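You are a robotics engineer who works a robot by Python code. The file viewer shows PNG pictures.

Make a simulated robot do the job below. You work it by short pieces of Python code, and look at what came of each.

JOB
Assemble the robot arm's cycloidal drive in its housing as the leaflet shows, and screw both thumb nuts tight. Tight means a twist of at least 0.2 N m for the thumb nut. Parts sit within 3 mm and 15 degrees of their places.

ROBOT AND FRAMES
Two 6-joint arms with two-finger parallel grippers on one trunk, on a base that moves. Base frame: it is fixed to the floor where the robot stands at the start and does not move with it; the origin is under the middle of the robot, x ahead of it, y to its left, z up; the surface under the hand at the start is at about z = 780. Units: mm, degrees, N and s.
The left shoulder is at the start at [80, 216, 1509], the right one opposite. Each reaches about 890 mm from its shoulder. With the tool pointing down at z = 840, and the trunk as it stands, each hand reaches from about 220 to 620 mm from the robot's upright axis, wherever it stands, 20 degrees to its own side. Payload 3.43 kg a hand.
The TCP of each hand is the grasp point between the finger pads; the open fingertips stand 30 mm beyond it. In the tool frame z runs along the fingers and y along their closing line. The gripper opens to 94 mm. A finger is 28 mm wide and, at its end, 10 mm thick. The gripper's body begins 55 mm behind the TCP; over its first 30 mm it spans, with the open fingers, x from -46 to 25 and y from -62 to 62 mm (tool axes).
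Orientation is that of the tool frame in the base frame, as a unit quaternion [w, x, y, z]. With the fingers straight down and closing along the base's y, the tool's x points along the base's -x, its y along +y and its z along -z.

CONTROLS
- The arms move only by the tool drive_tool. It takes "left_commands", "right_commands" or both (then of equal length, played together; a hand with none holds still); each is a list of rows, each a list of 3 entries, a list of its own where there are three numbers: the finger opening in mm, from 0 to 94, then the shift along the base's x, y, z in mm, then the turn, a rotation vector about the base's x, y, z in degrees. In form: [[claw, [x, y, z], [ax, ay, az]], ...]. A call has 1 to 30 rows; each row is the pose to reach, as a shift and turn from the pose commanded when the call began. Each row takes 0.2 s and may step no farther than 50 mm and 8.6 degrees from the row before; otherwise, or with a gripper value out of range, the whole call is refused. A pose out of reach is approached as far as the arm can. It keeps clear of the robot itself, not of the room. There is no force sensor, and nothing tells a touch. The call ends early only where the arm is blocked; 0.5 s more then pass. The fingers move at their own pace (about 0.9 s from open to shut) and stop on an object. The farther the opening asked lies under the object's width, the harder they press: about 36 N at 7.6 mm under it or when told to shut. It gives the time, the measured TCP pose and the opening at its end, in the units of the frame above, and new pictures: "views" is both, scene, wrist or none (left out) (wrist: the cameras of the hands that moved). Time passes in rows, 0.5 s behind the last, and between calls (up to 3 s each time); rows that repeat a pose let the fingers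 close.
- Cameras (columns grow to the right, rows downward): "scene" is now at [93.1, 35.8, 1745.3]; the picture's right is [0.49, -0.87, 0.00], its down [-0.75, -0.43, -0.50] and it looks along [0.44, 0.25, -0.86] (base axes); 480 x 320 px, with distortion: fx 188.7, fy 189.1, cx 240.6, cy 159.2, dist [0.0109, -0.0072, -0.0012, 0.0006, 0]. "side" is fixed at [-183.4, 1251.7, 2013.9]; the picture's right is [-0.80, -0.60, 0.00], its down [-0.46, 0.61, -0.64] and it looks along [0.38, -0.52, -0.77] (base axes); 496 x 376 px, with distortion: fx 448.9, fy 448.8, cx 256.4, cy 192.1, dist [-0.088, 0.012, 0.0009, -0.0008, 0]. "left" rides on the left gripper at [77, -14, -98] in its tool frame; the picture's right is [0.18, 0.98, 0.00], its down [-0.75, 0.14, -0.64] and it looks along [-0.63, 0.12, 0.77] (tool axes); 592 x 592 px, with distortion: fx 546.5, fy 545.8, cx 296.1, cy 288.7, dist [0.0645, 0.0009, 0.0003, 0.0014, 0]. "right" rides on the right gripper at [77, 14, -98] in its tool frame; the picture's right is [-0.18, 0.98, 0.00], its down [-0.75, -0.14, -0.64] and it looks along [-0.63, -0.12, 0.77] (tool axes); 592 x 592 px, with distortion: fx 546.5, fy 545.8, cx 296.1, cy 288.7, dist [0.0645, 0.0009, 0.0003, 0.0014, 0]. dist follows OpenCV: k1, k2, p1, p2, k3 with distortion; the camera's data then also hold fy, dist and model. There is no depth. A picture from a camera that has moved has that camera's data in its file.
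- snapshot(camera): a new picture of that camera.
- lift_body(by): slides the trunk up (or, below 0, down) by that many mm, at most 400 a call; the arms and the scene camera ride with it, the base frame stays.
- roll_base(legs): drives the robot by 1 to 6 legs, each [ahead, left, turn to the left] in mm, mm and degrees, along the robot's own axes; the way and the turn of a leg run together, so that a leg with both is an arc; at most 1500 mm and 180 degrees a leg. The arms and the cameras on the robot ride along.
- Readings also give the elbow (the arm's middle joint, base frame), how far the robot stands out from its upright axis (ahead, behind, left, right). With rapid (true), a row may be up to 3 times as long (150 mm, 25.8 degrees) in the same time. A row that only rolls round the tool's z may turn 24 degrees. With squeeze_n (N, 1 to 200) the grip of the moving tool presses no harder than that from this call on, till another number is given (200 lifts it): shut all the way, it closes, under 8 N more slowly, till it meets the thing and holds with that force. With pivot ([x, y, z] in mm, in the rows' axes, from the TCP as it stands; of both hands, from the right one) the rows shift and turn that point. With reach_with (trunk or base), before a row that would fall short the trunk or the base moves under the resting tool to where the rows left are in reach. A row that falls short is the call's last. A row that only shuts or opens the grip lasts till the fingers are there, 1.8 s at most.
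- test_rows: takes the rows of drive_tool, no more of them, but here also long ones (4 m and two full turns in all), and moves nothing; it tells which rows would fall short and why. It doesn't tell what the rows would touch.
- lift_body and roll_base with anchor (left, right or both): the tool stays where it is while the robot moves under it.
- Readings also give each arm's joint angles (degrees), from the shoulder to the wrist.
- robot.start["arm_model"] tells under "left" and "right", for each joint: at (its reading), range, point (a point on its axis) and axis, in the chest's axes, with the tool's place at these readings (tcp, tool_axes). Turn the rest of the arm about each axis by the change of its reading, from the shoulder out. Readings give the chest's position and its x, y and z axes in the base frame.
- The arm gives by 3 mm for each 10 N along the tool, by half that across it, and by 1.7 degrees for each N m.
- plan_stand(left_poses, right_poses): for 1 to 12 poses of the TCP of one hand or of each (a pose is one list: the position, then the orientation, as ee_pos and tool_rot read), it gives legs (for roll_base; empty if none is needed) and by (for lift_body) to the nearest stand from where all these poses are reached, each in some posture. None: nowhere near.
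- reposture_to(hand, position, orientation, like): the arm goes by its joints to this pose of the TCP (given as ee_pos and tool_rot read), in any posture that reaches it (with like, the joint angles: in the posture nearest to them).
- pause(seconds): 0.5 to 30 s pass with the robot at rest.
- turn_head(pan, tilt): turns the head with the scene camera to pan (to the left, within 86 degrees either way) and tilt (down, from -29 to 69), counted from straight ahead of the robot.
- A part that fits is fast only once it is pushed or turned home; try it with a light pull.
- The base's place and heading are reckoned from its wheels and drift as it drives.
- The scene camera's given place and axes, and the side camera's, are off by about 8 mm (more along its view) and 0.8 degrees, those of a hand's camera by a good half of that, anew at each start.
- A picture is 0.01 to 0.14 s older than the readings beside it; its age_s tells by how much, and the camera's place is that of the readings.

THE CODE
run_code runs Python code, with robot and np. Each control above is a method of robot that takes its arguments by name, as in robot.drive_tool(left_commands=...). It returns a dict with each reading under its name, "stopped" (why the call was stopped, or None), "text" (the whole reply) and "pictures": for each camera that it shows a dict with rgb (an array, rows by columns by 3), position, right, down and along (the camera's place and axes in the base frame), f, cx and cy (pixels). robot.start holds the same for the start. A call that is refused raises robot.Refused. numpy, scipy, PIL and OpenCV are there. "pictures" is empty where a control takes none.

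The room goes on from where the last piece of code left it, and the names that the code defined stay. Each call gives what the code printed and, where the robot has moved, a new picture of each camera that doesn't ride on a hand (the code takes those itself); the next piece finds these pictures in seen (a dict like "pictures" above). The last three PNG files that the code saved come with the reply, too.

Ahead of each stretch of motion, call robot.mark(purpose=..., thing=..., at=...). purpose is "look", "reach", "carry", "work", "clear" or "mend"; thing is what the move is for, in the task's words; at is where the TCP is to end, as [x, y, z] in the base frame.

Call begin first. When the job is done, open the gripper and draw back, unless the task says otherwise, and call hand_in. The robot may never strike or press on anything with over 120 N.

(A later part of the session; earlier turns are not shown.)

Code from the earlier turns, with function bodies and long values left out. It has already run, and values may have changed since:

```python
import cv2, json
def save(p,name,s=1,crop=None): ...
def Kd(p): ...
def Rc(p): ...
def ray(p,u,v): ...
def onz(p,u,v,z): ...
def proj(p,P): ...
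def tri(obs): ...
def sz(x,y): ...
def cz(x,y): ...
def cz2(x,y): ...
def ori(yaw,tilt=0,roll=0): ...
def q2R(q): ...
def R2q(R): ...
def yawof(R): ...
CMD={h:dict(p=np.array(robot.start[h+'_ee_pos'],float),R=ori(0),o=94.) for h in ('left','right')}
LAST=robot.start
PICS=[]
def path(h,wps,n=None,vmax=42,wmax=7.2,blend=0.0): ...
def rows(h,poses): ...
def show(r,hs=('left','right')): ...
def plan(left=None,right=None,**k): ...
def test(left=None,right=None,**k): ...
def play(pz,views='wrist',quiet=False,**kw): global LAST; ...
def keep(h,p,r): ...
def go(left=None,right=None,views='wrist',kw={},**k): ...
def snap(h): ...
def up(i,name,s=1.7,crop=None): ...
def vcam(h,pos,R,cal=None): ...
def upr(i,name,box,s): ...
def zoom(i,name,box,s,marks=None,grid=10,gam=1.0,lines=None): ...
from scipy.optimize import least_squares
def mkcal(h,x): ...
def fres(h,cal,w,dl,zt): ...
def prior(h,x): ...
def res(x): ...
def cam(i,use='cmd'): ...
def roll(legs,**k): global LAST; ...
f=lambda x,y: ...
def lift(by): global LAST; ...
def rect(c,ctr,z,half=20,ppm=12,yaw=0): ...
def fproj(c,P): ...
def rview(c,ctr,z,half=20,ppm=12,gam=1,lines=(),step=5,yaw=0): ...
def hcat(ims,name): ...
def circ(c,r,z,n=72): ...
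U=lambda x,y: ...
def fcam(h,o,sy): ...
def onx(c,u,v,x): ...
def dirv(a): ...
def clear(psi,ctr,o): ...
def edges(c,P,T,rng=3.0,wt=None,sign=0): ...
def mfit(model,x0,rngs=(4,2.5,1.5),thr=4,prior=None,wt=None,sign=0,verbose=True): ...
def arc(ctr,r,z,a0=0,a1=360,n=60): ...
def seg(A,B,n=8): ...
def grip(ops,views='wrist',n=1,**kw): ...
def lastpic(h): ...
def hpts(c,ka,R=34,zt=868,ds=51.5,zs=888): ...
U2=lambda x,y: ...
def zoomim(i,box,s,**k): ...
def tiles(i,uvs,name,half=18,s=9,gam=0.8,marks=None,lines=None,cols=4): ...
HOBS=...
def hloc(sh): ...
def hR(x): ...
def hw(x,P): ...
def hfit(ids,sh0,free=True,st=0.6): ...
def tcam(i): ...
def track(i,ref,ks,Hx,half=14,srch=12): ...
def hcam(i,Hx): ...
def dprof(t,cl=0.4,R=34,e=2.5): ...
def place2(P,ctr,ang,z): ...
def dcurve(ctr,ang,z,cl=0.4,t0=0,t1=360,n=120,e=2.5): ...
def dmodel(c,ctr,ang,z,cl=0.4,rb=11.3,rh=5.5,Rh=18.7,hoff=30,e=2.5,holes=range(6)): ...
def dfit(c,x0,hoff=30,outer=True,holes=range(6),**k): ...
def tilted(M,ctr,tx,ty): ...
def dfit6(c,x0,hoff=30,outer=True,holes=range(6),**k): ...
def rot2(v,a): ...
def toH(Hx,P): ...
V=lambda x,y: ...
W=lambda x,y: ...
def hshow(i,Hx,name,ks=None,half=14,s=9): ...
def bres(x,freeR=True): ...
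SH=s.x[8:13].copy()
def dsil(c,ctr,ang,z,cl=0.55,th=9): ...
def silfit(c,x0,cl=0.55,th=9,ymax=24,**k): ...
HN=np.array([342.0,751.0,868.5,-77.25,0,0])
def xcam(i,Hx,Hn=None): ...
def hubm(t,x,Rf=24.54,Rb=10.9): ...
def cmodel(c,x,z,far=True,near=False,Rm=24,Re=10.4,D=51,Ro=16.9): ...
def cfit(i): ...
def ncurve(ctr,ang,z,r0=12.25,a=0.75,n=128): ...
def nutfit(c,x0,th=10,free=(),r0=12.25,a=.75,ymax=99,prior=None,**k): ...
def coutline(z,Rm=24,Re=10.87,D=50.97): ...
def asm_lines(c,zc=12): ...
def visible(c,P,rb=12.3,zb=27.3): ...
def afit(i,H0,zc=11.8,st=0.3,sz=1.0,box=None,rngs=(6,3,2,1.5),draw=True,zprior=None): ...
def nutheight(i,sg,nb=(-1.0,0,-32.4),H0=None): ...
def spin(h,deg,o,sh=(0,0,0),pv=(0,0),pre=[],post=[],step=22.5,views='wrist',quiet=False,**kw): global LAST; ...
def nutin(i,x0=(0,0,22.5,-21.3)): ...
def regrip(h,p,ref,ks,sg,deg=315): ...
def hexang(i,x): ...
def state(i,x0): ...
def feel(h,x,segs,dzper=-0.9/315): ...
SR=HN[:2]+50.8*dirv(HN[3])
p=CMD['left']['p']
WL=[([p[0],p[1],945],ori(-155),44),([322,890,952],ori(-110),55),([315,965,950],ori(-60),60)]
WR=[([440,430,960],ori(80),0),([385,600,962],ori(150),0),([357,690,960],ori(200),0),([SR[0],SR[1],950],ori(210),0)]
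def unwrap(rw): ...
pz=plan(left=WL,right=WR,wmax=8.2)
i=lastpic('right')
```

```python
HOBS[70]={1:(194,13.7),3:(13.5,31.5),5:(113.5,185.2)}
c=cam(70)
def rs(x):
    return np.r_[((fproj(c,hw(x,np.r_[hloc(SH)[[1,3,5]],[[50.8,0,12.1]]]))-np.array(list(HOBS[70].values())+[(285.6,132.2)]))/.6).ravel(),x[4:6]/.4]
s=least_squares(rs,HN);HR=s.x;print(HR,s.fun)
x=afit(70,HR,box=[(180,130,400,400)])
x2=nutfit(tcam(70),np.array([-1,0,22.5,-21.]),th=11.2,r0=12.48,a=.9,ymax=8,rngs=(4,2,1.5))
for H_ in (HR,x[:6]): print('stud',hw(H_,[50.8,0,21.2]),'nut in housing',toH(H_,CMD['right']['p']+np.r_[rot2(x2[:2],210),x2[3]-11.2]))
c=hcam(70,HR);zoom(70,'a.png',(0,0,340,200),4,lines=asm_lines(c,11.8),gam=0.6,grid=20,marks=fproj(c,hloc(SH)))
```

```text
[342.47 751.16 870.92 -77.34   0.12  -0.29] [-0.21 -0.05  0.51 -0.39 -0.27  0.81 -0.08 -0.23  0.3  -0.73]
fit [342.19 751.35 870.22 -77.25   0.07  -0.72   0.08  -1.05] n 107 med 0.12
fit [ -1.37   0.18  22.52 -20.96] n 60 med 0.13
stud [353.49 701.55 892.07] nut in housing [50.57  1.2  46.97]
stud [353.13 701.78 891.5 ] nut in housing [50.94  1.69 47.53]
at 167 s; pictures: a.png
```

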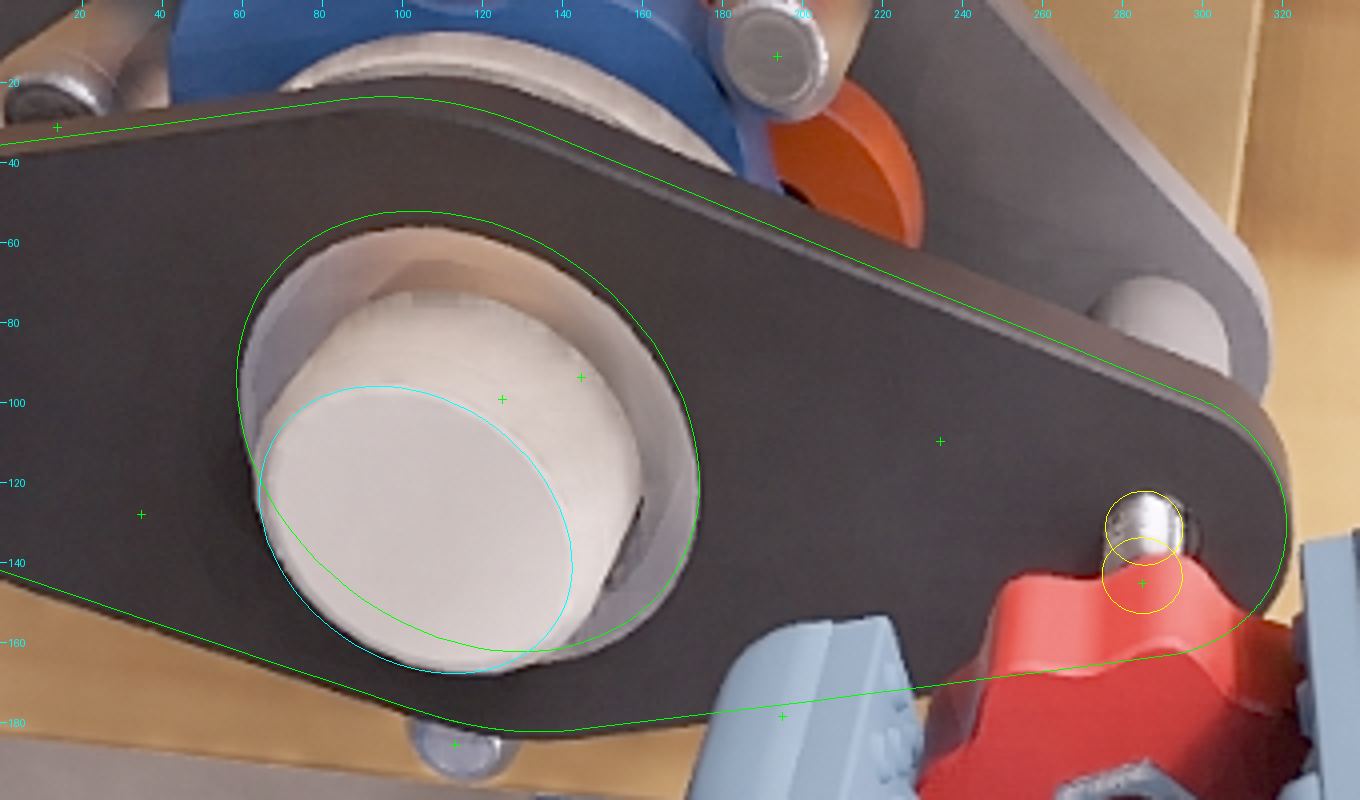

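```python
for k in (18,25,26,45,41):
    Hk=hfit([k],SH,False,st=.4)[:6];ck=hcam(k,Hk)
    for sg in (1,-1):
        a=np.degrees(np.arctan2(*(np.array([sg*50.8,0])-ck['position'][:2])[::-1]))
        try: mfit(lambda x:[(ck,*arc([sg*50.8,0],x[1],x[0],a+50,a+310,40))],[4.8,7],rngs=(3,2),thr=1.5,prior=lambda x:[(x[1]-7)/.3])
        except Exception as e: print(e)
def rs(x):
    return np.r_[((fproj(c,hw(x,np.r_[hloc(SH)[[1,3,5]],[[50.8,0,13]]]))-np.array(list(HOBS[70].values())+[(285.6,132.2)]))/.6).ravel(),x[4:6]/.4]
c=cam(70);s=least_squares(rs,HN);HR=s.x;print(HR,s.fun)
x=afit(70,HR,zc=13,box=[(180,130,400,400)])
for H_ in (HR,x[:6]): print('stud',hw(H_,[50.8,0,21.2]))
```

```text
18 [341.42 742.7  867.11 -77.94  -0.23   0.3 ] sd [0.06 0.03 0.08 0.08 0.12 0.13]
rms px 0.40759285065932993
fit [4.9  6.42] n 38 med 0.31
fit [4.47 6.64] n 38 med 0.24
25 [341.12 743.35 866.21 -77.65   0.63   0.35] sd [0.03 0.14 0.21 0.05 0.14 0.13]
rms px 0.23364089385799638
fit [3.81 6.76] n 31 med 0.75
fit [4.53 6.55] n 36 med 0.6
26 [340.71 750.85 868.25 -77.18  -0.1    0.44] sd [0.04 0.16 0.27 0.06 0.15 0.14]
rms px 0.2840736962255119
fit [4.48 6.73] n 36 med 0.57
fit [5.19 6.38] n 35 med 0.39
45 [342.77 752.26 869.17 -77.21   0.15  -0.12] sd [0.07 0.04 0.16 0.08 0.18 0.15]
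rms px 0.5856596688598565
fit [5.79 6.75] n 36 med 0.77
fit [5.59 6.76] n 30 med 0.77
41 [341.08 751.09 869.77 -77.1    0.08  -0.06] sd [0.08 0.04 0.16 0.1  0.21 0.21]
rms px 0.2284987959017374
fit [5.26 6.57] n 36 med 0.36
fit [5.52 6.51] n 36 med 0.5
[342.4  751.21 870.6  -77.26   0.29  -0.11] [-0.44 -0.68  0.66 -0.22 -0.06  0.6  -0.18  0.46  0.73 -0.29]
fit [341.76 751.6  869.01 -77.22   0.09  -0.72   0.42  -0.68] n 107 med 0.11
stud [353.56 701.55 891.57]
stud [352.73 702.03 890.28]
at 167 s; pictures: none, as the robot has not moved
```

```python
r=go(right=[([352.25,701.3,927],ori(210),0),([352.25,701.3,918],ori(210),0)],n=5);i=lastpic('right');up(i,'r.png',2)
hshow(i,HR,'a.png',ks=[1,2,3,5],half=22,s=7)
x2=nutfit(tcam(i),np.array([-1.3,0,22.5,-21.]),th=11.2,r0=12.48,a=.9,ymax=8,rngs=(4,2,1.5))
```

```text
pic 72 right
right pos [351.5, 700.9, 918.6] cmd [352.25 701.3  918.  ] yaw -150.0 rot err [-0.09  0.33  0.02] open 23.5 J [-35.1, 20.3, 0.0, 82.4, 0.2, -102.9, -161.9]
t 168.5 chest [-92.8, 538.1, 1417.4] base [-90.1, 538.6, 12.8] stopped None
fit [ -1.32   0.18  22.49 -21.03] n 57 med 0.1
at 168 s; pictures: scene, side, r.png, a.png
```

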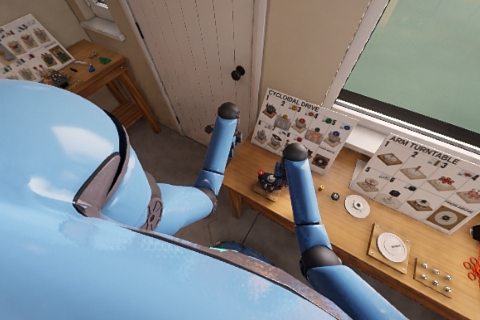

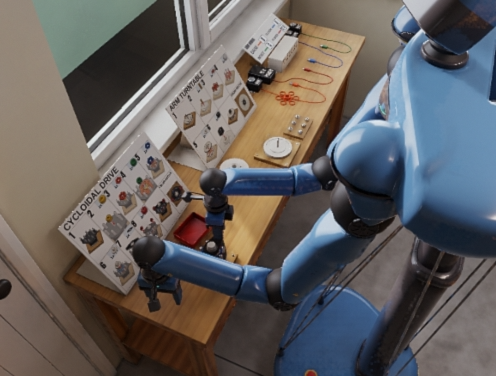

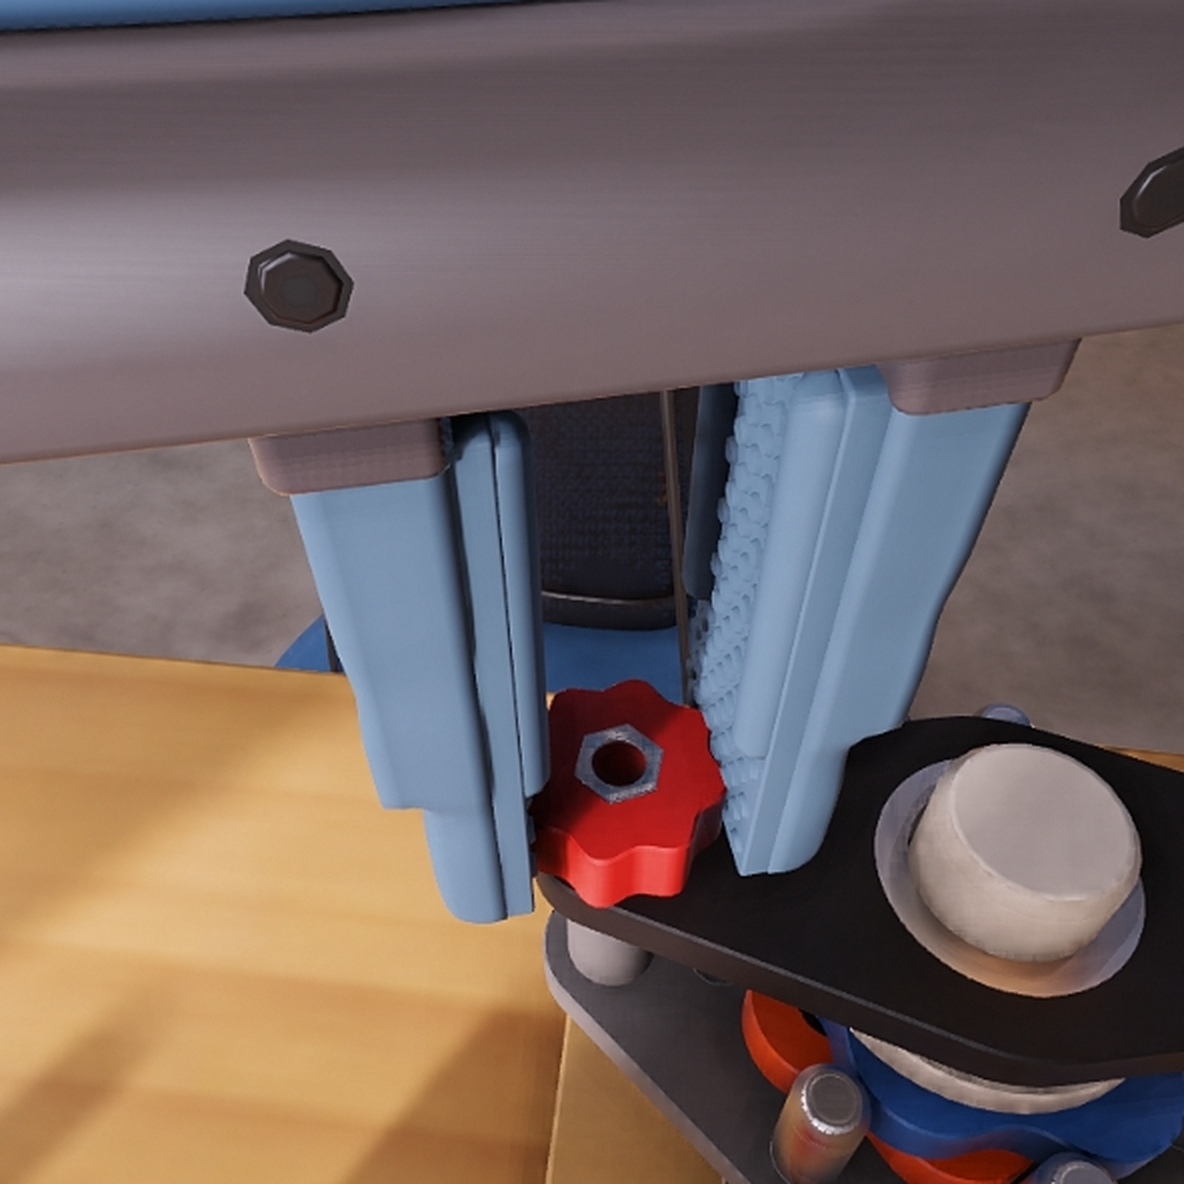

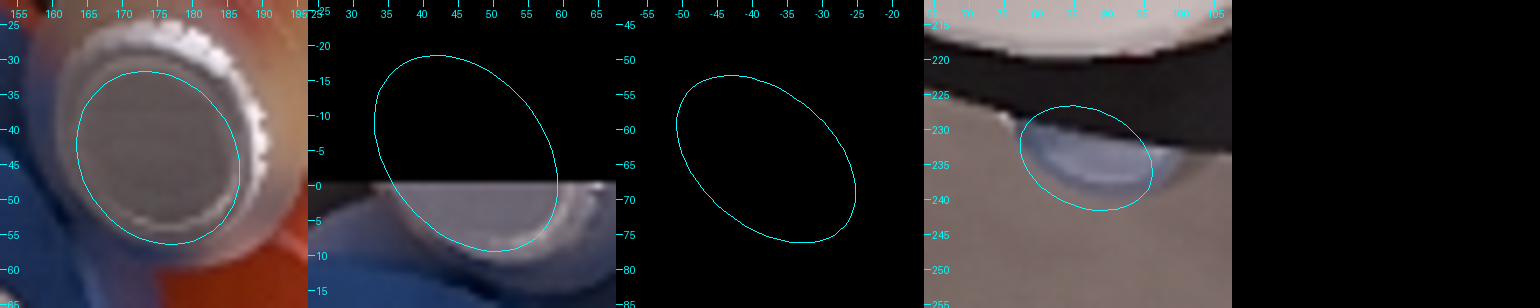

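```python
HOBS[72]={1:(175,42.2),2:(47.5,-5.5),5:(88,232.3)}
nutheight(72,1,(x2[0],x2[1],x2[3]-11.2))
robot.mark(purpose='work',thing='right thumb nut',at=[353.2,701.6,916])
r=go(right=[([352.25,701.3,916.3],ori(210),0)],n=1,views=None,kw=dict(quiet=True))
r=spin('right',-315,0,pv=(-1.1,0.1));i=lastpic('right');up(i,'r.png',2)
state(72,x2);state(i,x2)
hshow(i,HR,'a.png',ks=list(range(10)),half=22,s=6)
```

```text
72 H [342.21 751.35 869.08 -77.02   0.03   0.11] nut bottom [50.8  -0.17 16.74] gap 4.94 chi 0.32
pic 73 right
right pos [352.4, 700.7, 917.5] cmd [352.87 700.73 916.3 ] yaw -104.7 rot err [-0.05  0.25  0.3 ] open 23.5 J [-35.1, 20.4, 0.0, 82.1, 0.1, -102.7, 152.7]
t 172.2 chest [-93.3, 537.0, 1417.6] base [-90.0, 538.6, 12.8] stopped None
  pic 72 nut [ -1.32   0.18  22.49 -21.03] hex -22.2 open 23.5 wrist lag 0.02
  pic 73 nut [ -1.33   0.21  22.6  -20.96] hex -22.9 open 23.5 wrist lag 0.30
at 172 s; pictures: scene, side, r.png, a.png
```

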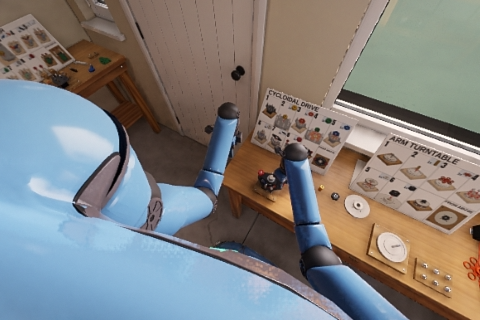

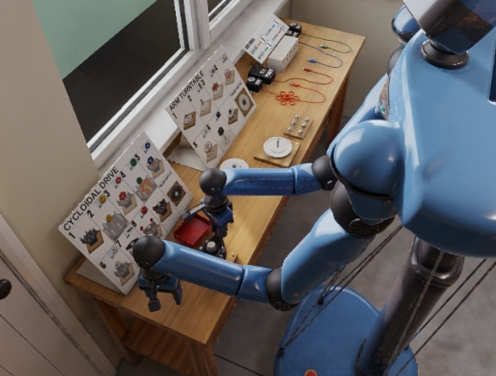

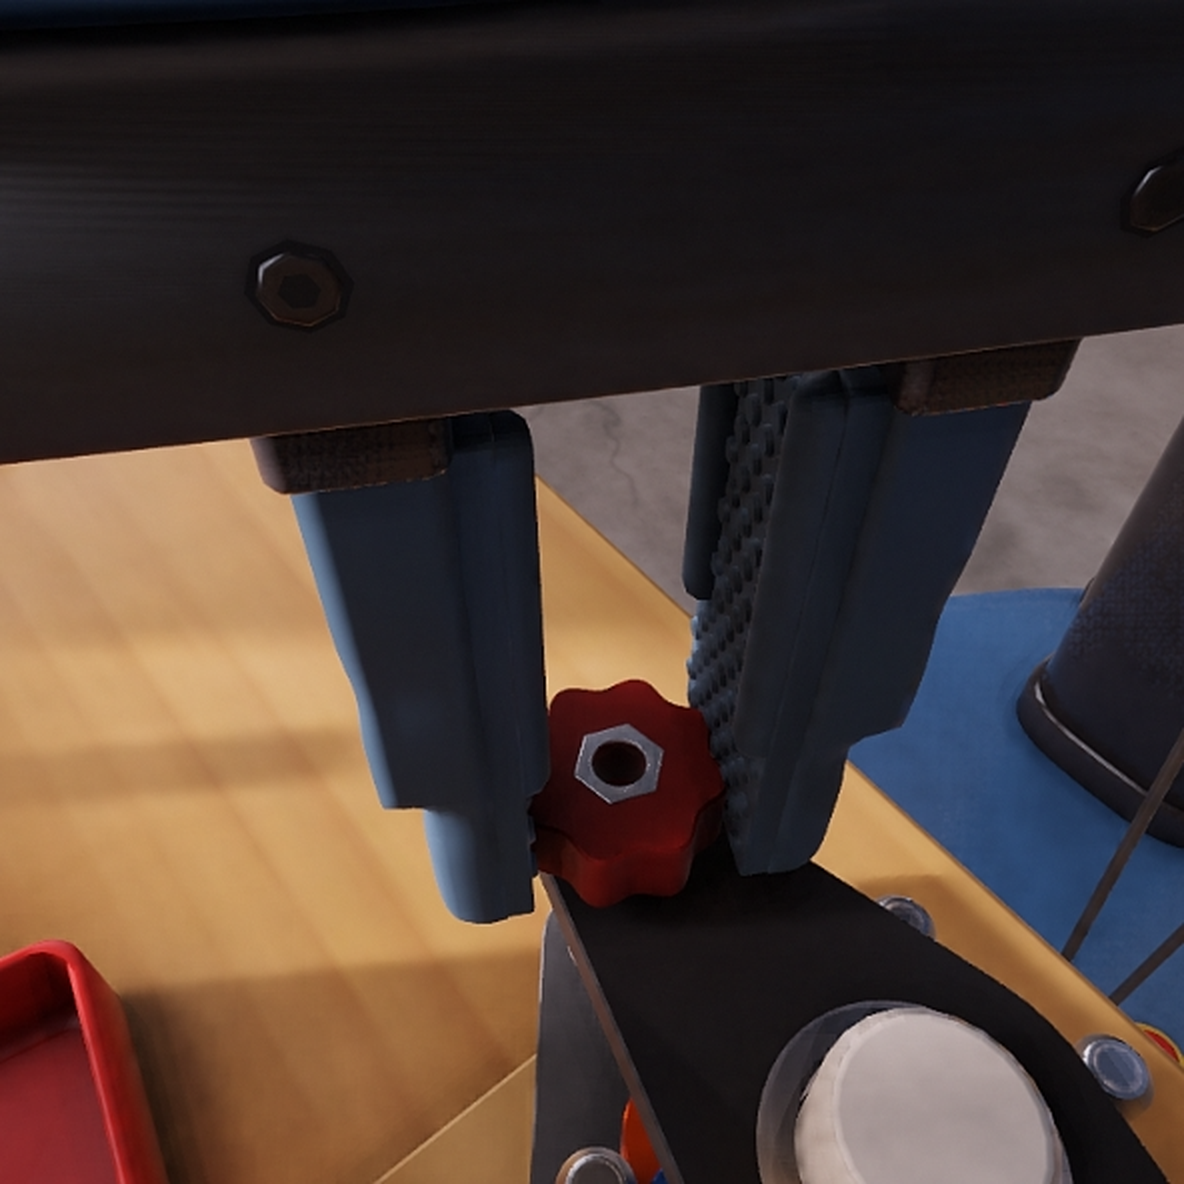

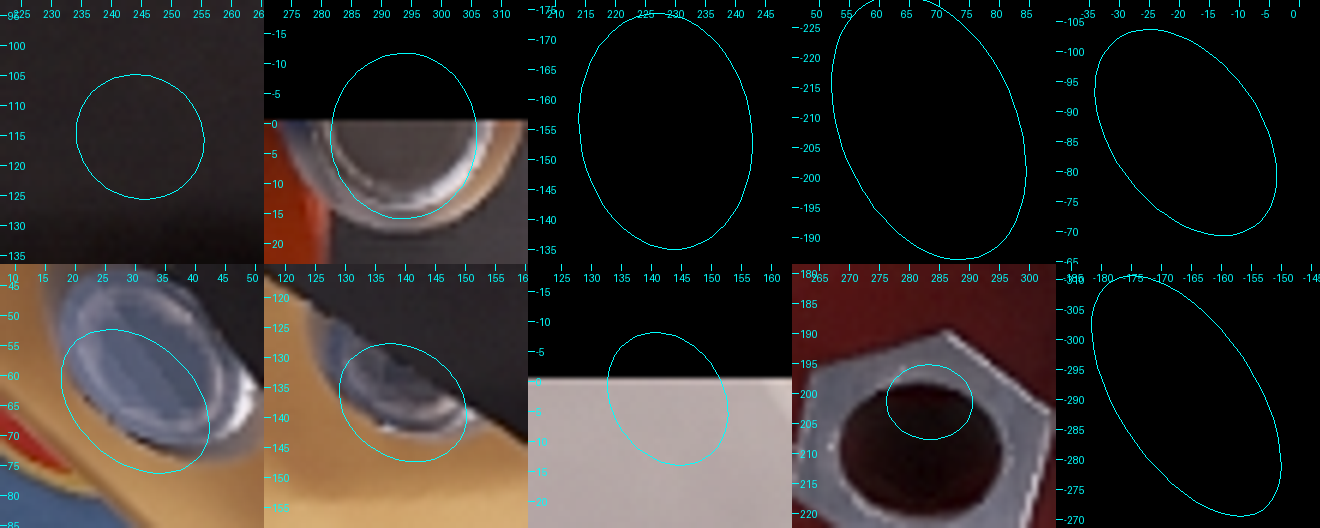

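```python
HOBS[73]={1:(293.7,-1.5),5:(32.5,58),6:(140.5,132)}
nutheight(73,1,(-1.33,.2,-32.2))
def track(i,ref,ks,Hx,half=14,srch=12):
    uv=fproj(cam(i),hw(Hx,hloc(SH)));out={};pad=40
    big=lambda k:cv2.resize(cv2.copyMakeBorder(PICS[k]['rgb'],pad,pad,pad,pad,cv2.BORDER_REPLICATE),None,fx=4,fy=4,interpolation=cv2.INTER_CUBIC)
    A,B=big(ref),big(i)
    for k in ks:
        hf=half if k<8 else 10
        u,v=HOBS[ref][k];dv=max(0,hf+5-v)
        T=cv2.getRectSubPix(A,(8*hf+1,8*hf+1),(4*(u+pad)+1.5,4*(v+dv+pad)+1.5))
        S=cv2.getRectSubPix(B,(8*(hf+srch)+1,)*2,(4*(uv[k][0]+pad)+1.5,4*(uv[k][1]+dv+pad)+1.5))
        m=cv2.matchTemplate(S,T,cv2.TM_CCOEFF_NORMED);_,mx,_,l=cv2.minMaxLoc(m)
        out[k]=(uv[k][0]+l[0]/4-srch,uv[k][1]+l[1]/4-srch)
        if mx<0.8: print('weak',k,mx)
    HOBS[i]=out;return out
def regrip(h,p,ref,ks,sg,deg=315,**kw):
    r=spin(h,deg,36,sh=np.array(p)-CMD[h]['p'],pre=[36],post=[0],**kw);i=lastpic(h)
    x=nutin(i);track(i,ref,ks,HR,half=12);nutheight(i,sg,(x[0],x[1],x[3]-11.2));return x
x=regrip('right',[353.2,701.7,917.4],72,[1,2,5],1,squeeze_n=28)
r=spin('right',-315,0,sh=(0,0,-0.9),pv=(x[0]+.2,0));i=lastpic('right')
state(i-1,x);x,_=state(i,x);o=track(i,73,[1,5,6],HR,half=12);Hx=nutheight(i,1,(x[0],x[1],x[3]-11.2))
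hcat([zoomim(k,(215,110,345,260),4,gam=0.6) for k in (72,i-1,i)],'a.png')
```

```text
73 H [342.57 751.63 867.89 -77.7    0.01  -0.01] nut bottom [50.84  0.01 16.22] gap 4.42 chi 0.2
pic 74 right
right pos [354.5, 702.6, 916.0] cmd [353.2 701.7 917.4] yaw -149.9 rot err [0.08 0.14 0.13] open 24.0 J [-35.0, 20.3, 0.0, 82.1, 0.2, -102.3, -162.2]
t 177.1 chest [-92.5, 538.1, 1417.1] base [-90.0, 538.7, 12.8] stopped None
fit [  0.38   0.17  22.45 -19.63] n 57 med 0.08
74 H [341.96 750.69 870.95 -77.06  -0.18   0.27] nut bottom [50.56 -0.4  15.52] gap 3.72 chi 0.95
pic 75 right
right pos [351.9, 702.6, 916.6] cmd [352.85 701.97 916.5 ] yaw -105.1 rot err [ 0.16 -0.02 -0.11] open 24.0 J [-35.1, 20.3, 0.0, 81.9, 0.1, -102.2, 153.1]
t 180.6 chest [-92.2, 538.1, 1417.1] base [-90.0, 538.7, 12.8] stopped None
  pic 74 nut [  0.38   0.17  22.45 -19.63] hex 22.3 open 24.0 wrist lag 0.13
  pic 75 nut [  0.38   0.21  22.69 -19.56] hex 22.4 open 24.0 wrist lag -0.11
75 H [341.6  751.13 870.42 -77.09  -0.06   0.01] nut bottom [50.89 -0.01 15.27] gap 3.47 chi 0.28
at 181 s; pictures: scene, side, a.png
```

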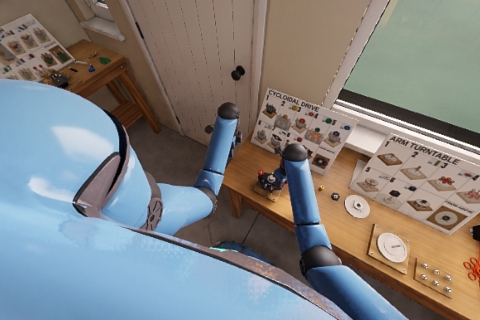

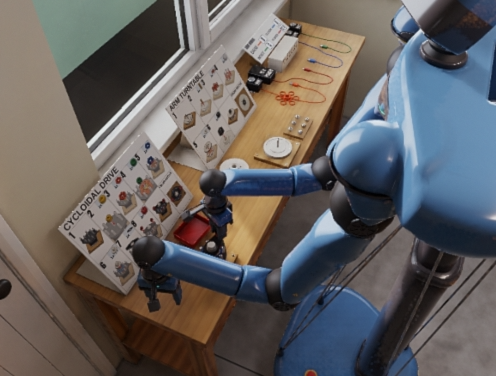

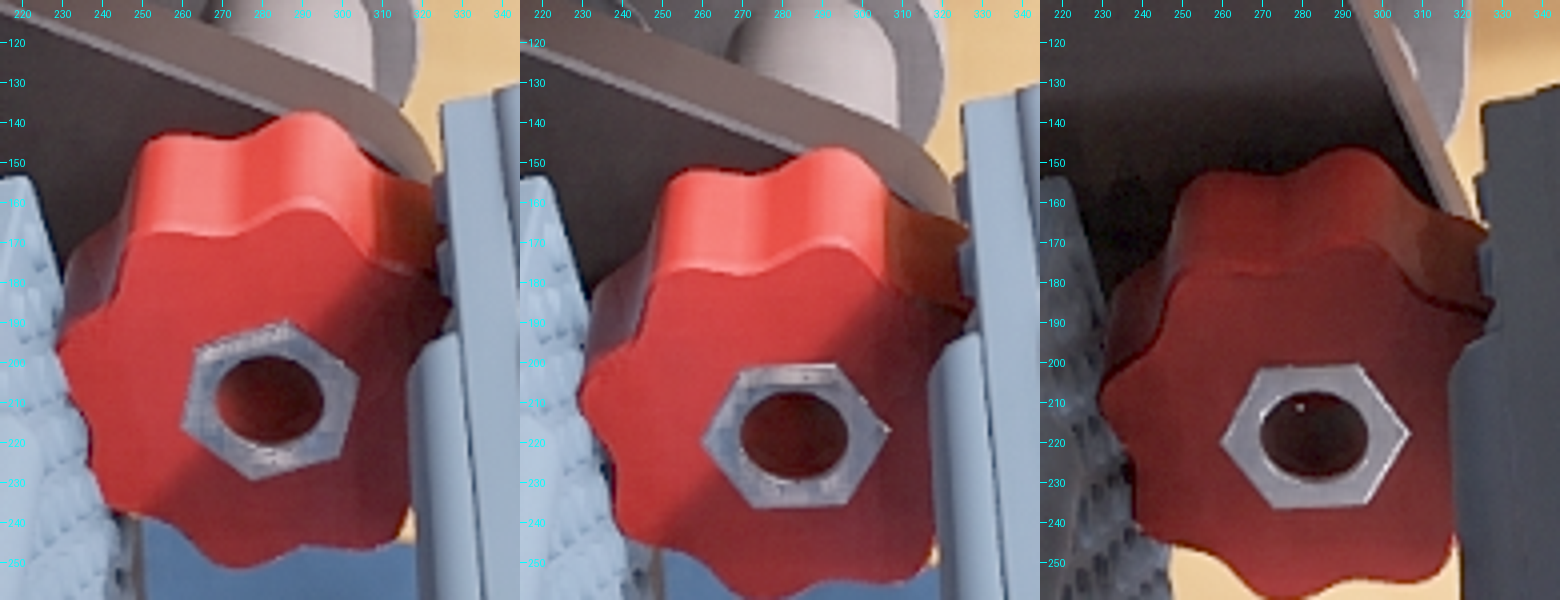

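```python
x=regrip('right',[352.9,701.6,918.2],74,[1,2,5],1)
r=spin('right',-315,0,sh=(0,0,-0.9),pv=(x[0]+.2,0));i=lastpic('right')
state(i-1,x);x,_=state(i,x);o=track(i,73,[1,5,6],HR,half=12);Hx=nutheight(i,1,(x[0],x[1],x[3]-11.2))
hcat([zoomim(k,(215,110,345,260),4,gam=0.6) for k in (i-1,i)],'a.png')
```

```text
pic 76 right
right pos [352.2, 701.8, 918.6] cmd [352.9 701.6 918.2] yaw -149.7 rot err [0.08 0.14 0.27] open 24.0 J [-35.1, 20.3, 0.0, 82.4, 0.1, -102.6, -162.3]
t 185.8 chest [-92.5, 538.0, 1417.1] base [-90.0, 538.7, 12.8] stopped None
fit [  0.35   0.21  22.12 -22.59] n 56 med 0.09
76 H [341.8  750.75 869.57 -77.3   -0.12   0.21] nut bottom [50.71 -0.31 14.78] gap 2.98 chi 0.71
pic 77 right
right pos [353.2, 702.6, 918.5] cmd [352.56 701.86 917.3 ] yaw -105.0 rot err [-0.12  0.34  0.05] open 24.0 J [-35.1, 20.5, 0.0, 82.0, 0.2, -102.7, 153.1]
t 189.2 chest [-92.3, 537.9, 1417.1] base [-90.0, 538.7, 12.8] stopped None
  pic 76 nut [  0.35   0.21  22.12 -22.59] hex 7.1 open 24.0 wrist lag 0.27
  pic 77 nut [  0.38   0.22  22.21 -22.61] hex 7.3 open 24.0 wrist lag 0.05
77 H [341.45 751.1  869.06 -77.2    0.01   0.01] nut bottom [50.92 -0.06 14.44] gap 2.64 chi 0.31
at 189 s; pictures: scene, side, a.png
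```

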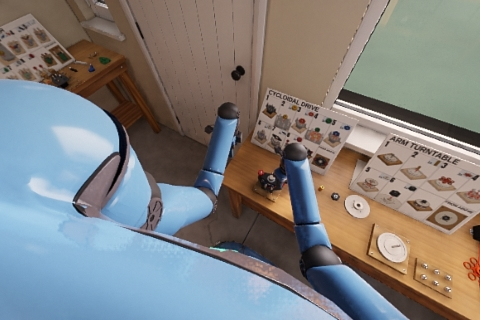

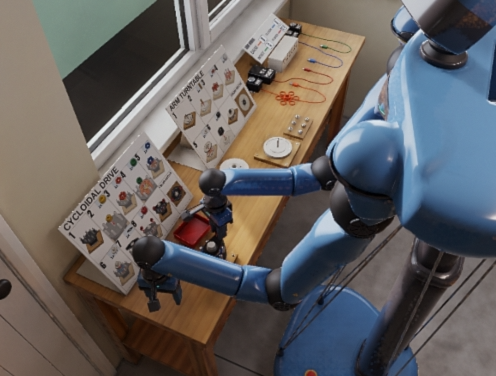

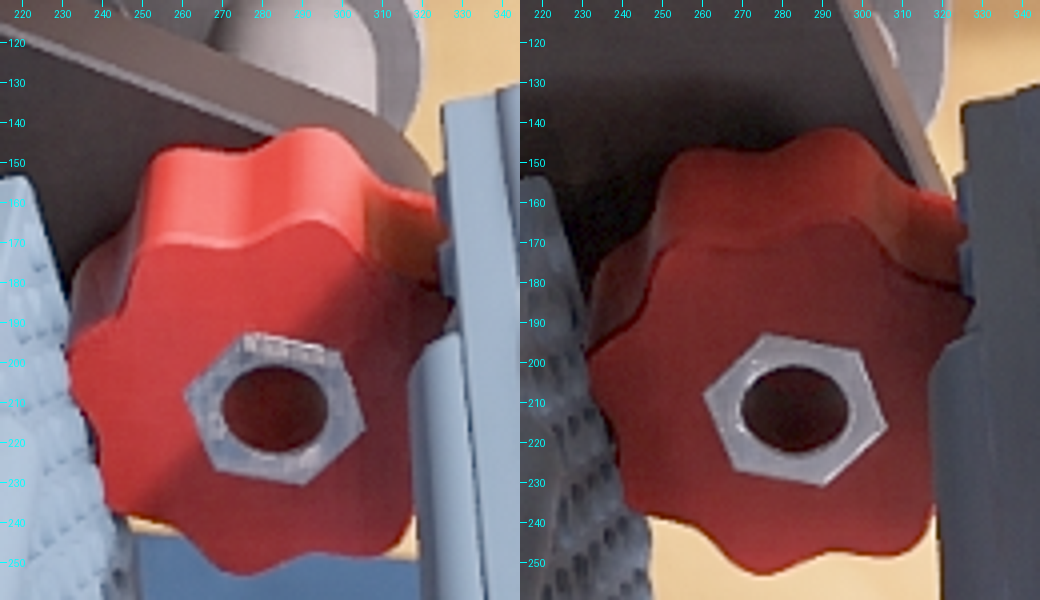

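```python
x=regrip('right',[352.7,701.5,916.6],76,[1,2,5],1)
r=spin('right',-315,0,sh=(0,0,-0.9),pv=(x[0]+.2,0));i=lastpic('right')
state(i-1,x);x,_=state(i,x);o=track(i,73,[1,5,6],HR,half=12);Hx=nutheight(i,1,(x[0],x[1],x[3]-11.2))
hcat([zoomim(k,(215,110,345,260),4,gam=0.6) for k in (i-1,i)],'a.png')
```

```text
pic 78 right
right pos [353.4, 701.2, 915.5] cmd [352.7 701.5 916.6] yaw -149.7 rot err [ 0.14 -0.08  0.27] open 24.0 J [-35.2, 20.1, 0.0, 82.4, -0.1, -102.2, -162.2]
t 194.4 chest [-90.6, 538.9, 1417.6] base [-90.0, 538.6, 12.8] stopped None
fit [  0.1    0.22  21.9  -20.84] n 58 med 0.08
78 H [341.7  750.67 870.59 -77.23  -0.13   0.39] nut bottom [50.63 -0.27 13.93] gap 2.13 chi 0.81
pic 79 right
right pos [354.0, 701.8, 915.5] cmd [352.52 701.64 915.7 ] yaw -105.0 rot err [0.11 0.23 0.05] open 24.0 J [-35.1, 20.3, 0.0, 81.8, 0.2, -102.2, 152.9]
t 197.8 chest [-92.5, 537.5, 1416.1] base [-90.0, 538.7, 12.8] stopped None
  pic 78 nut [  0.1    0.22  21.89 -20.84] hex -8.1 open 24.0 wrist lag 0.27
  pic 79 nut [  0.16   0.24  21.99 -20.88] hex -7.6 open 24.0 wrist lag 0.05
79 H [341.56 751.01 870.08 -77.33  -0.06  -0.01] nut bottom [50.84 -0.   13.49] gap 1.69 chi 0.24
at 198 s; pictures: scene, side, a.png
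```

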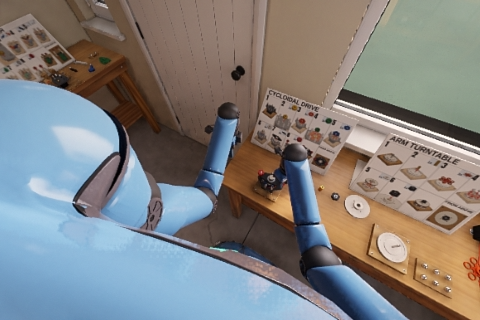

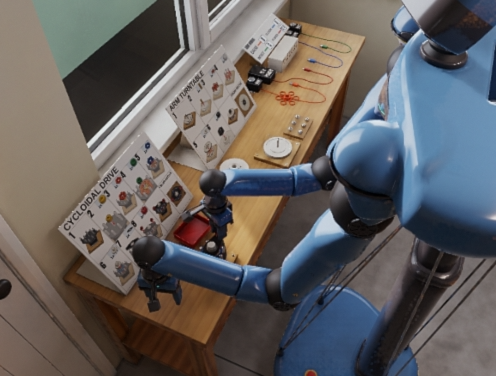

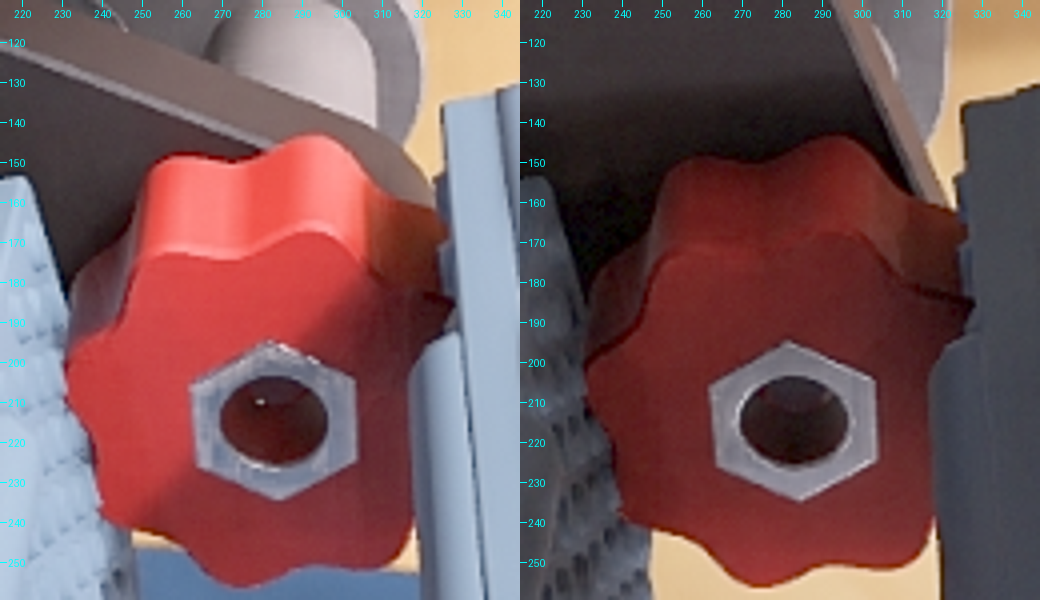

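```python
def feel(h,x,segs,dzper=-0.9/315):
    x,h0=state(lastpic(h),x);l0=x[2]
    for d in segs:
        spin(h,-d,0,sh=(0,0,dzper*d),pv=(x[0]+.2,0),quiet=True)
        i=lastpic(h);x1,h1=state(i,x);lag=(yawof(PICS[i]['eR'])-yawof(PICS[i]['cR'])+180)%360-180
        if abs((h1-h0+30)%60-30)>2.5 or abs(x1[2]-l0)>2 or lag>0.7 or LAST['stopped']: print('nut has stopped');return False
    return True
x=regrip('right',[352.7,701.5,916.2],78,[1,2,5],1);i0=lastpic('right')
ok=feel('right',x,[150,90,40,35]);i=lastpic('right');show(LAST,['right'])
hcat([zoomim(k,(215,110,345,260),2.3,gam=0.6) for k in range(i0,i+1)],'a.png')
```

```text
pic 80 right
right pos [354.5, 701.6, 915.9] cmd [352.7 701.5 916.2] yaw -150.0 rot err [-0.06  0.22  0.02] open 24.0 J [-35.1, 20.4, 0.0, 81.8, 0.1, -102.3, -162.0]
t 203.3 chest [-92.3, 537.6, 1416.1] base [-90.0, 538.7, 12.8] stopped None
fit [  0.27   0.2   22.1  -21.33] n 57 med 0.09
80 H [341.43 750.54 870.86 -76.78  -0.13   0.28] nut bottom [50.6  -0.51 12.75] gap 0.95 chi 1.02
  pic 80 nut [  0.27   0.2   22.1  -21.33] hex -22.6 open 24.0 wrist lag 0.02
pic 81 right
  pic 81 nut [  0.2    0.22  22.22 -21.16] hex -22.1 open 24.0 wrist lag 0.00
pic 82 right
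  pic 82 nut [  0.4    0.24  22.98 -21.43] hex -21.7 open 24.0 wrist lag 0.71
nut has stopped
right pos [352.2, 701.8, 914.4] cmd [351.88 701.5  915.51] yaw -29.3 rot err [-0.41  0.23  0.71] open 24.0 J [-35.3, 20.4, 0.0, 81.7, -0.2, -102.5, 77.5]
t 206.6 chest [-92.3, 537.7, 1416.1] base [-90.0, 538.7, 12.8] stopped None
at 207 s; pictures: scene, side, a.png
```

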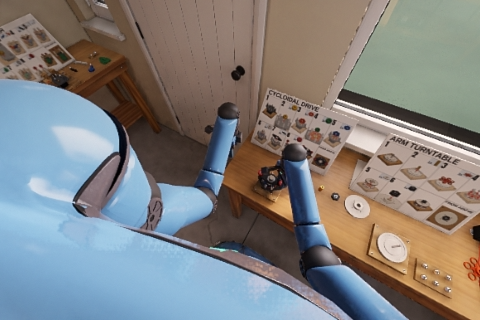

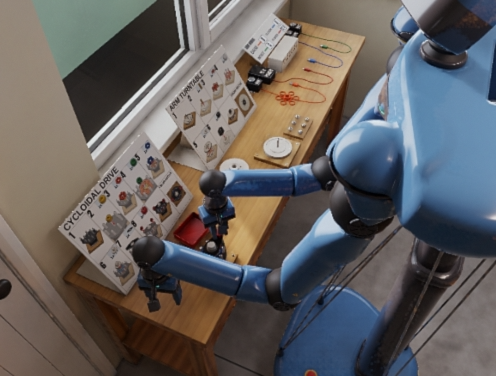

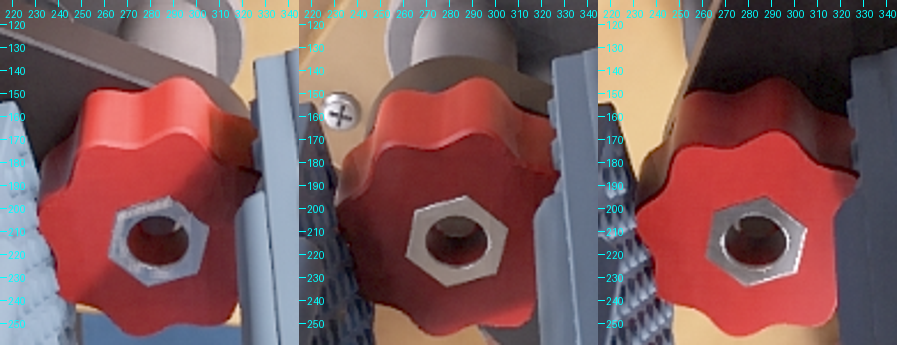

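```python
import inspect
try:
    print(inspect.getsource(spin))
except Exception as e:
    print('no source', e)
print(CMD['right'])
robot.mark(purpose='work', thing='right thumb nut', at=[351.9,701.5,915.5])
r=spin('right',-20,0,pv=(.5,0),step=7)
i=lastpic('right'); print(i)
state(i,(.4,.2,23,-21.4))
up(i,'r_chk',2)
```

```text
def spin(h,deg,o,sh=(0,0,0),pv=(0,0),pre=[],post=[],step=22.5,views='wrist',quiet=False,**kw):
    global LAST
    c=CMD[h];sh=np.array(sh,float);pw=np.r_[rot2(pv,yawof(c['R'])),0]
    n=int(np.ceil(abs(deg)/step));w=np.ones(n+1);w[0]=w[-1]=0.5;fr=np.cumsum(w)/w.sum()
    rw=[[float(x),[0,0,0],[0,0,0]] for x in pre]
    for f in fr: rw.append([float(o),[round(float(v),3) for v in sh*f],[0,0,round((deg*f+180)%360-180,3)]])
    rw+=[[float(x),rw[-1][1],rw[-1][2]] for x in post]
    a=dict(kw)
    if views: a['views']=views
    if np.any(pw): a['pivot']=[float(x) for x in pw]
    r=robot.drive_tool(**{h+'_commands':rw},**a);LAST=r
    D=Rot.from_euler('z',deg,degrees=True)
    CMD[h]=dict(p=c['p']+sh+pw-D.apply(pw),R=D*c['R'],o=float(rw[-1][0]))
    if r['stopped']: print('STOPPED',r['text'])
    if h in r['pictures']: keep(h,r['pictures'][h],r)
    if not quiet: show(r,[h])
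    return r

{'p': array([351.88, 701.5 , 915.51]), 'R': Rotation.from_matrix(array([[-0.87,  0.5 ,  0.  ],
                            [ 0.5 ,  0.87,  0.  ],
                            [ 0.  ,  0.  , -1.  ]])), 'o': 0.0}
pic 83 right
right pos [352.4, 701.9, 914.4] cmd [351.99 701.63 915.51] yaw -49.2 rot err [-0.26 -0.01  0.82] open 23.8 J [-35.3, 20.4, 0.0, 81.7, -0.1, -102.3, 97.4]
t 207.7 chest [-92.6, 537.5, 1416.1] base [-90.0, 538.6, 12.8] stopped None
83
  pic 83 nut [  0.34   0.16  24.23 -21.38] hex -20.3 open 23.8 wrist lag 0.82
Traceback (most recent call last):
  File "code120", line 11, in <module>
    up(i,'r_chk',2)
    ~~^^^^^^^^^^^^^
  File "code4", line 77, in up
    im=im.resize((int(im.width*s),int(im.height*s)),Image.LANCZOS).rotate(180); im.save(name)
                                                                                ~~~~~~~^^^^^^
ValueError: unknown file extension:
at 208 s; pictures: scene, side
```

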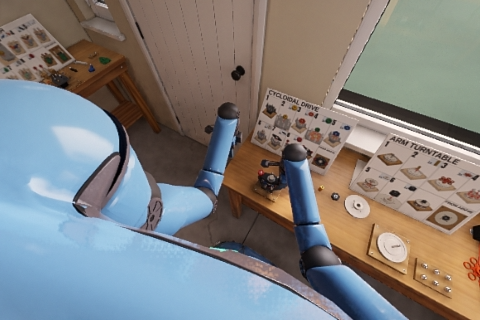

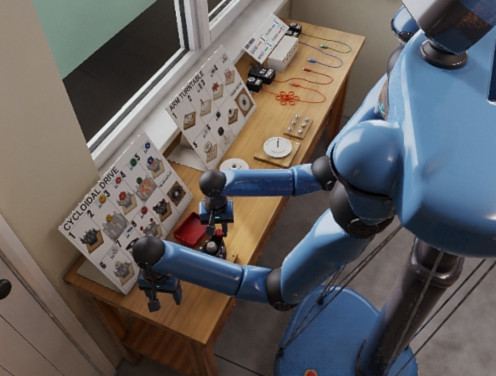

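```python
r=spin('right',-15,0,pv=(.5,0),step=7)
i=lastpic('right'); print(i)
state(i,(.4,.2,25,-21.4))
up(i,'r_chk.png',2)
```

```text
pic 84 right
right pos [352.5, 702.1, 914.4] cmd [352.1  701.7  915.51] yaw -63.9 rot err [-0.29  0.18  1.15] open 23.8 J [-35.3, 20.4, 0.0, 81.6, 0.0, -102.4, 112.0]
t 208.7 chest [-92.2, 537.5, 1416.1] base [-90.0, 538.7, 12.8] stopped None
84
  pic 84 nut [  0.35   0.19  24.69 -21.31] hex -19.9 open 23.8 wrist lag 1.15
at 209 s; pictures: scene, side, r_chk.png
```

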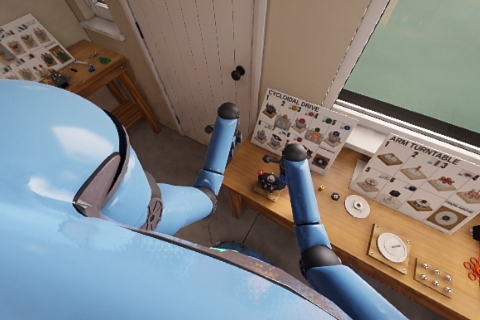

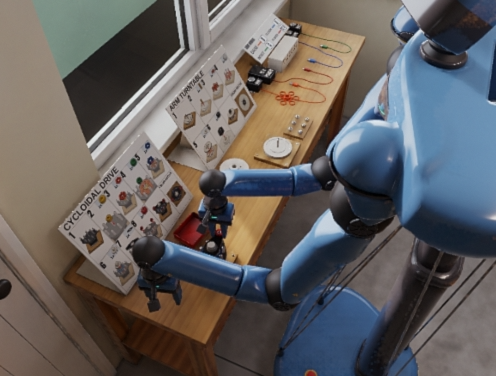

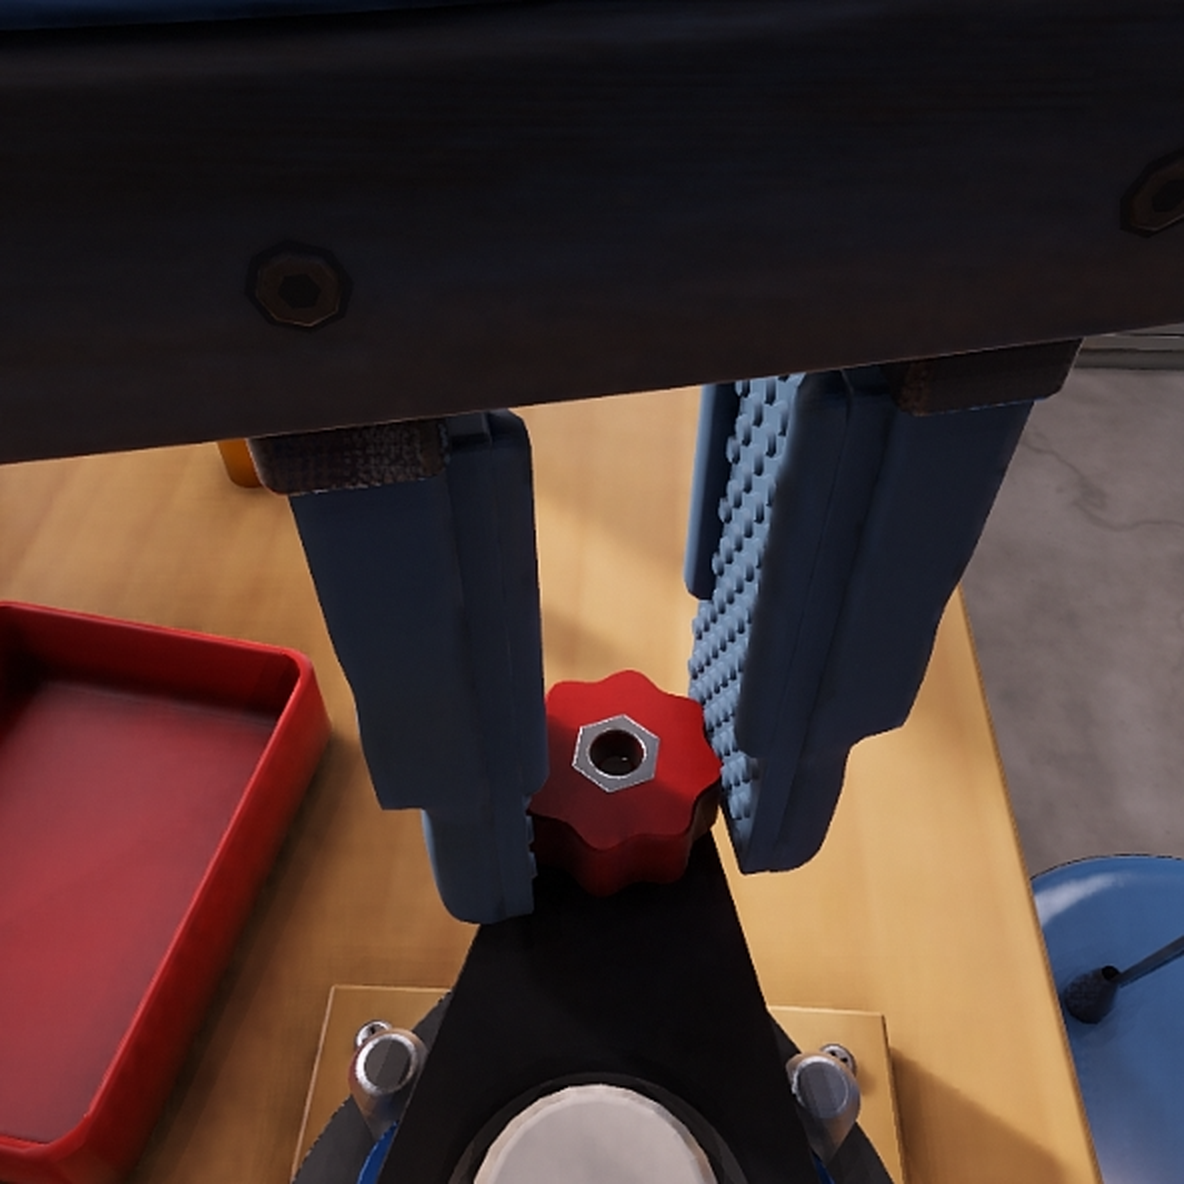

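```python
robot.mark(purpose='clear', thing='right thumb nut', at=[400,560,955])
r=grip({'right':40.},views='wrist')
i=lastpic('right'); print(i)
show(r)
up(i,'r_open.png',2)
```

```text
pic 85 right
right pos [353.1, 700.9, 916.4] cmd [352.1  701.7  915.51] yaw -64.7 rot err [-0.13  0.22  0.32] open 40.1 J [-35.2, 20.5, 0.0, 81.7, 0.0, -102.5, 112.9]
t 209.4 chest [-92.4, 537.7, 1416.1] base [-90.0, 538.7, 12.8] stopped None
85
left pos [315.6, 965.4, 949.2] cmd [315. 965. 950.] yaw -59.8 rot err [-0.4   0.23  0.16] open 60.0 J [14.9, 13.2, 0.0, 98.2, 0.2, -111.8, -87.6]
right pos [353.1, 700.9, 916.4] cmd [352.1  701.7  915.51] yaw -64.7 rot err [-0.13  0.22  0.32] open 40.1 J [-35.2, 20.5, 0.0, 81.7, 0.0, -102.5, 112.9]
t 209.4 chest [-92.4, 537.7, 1416.1] base [-90.0, 538.7, 12.8] stopped None
at 209 s; pictures: scene, side, r_open.png
```

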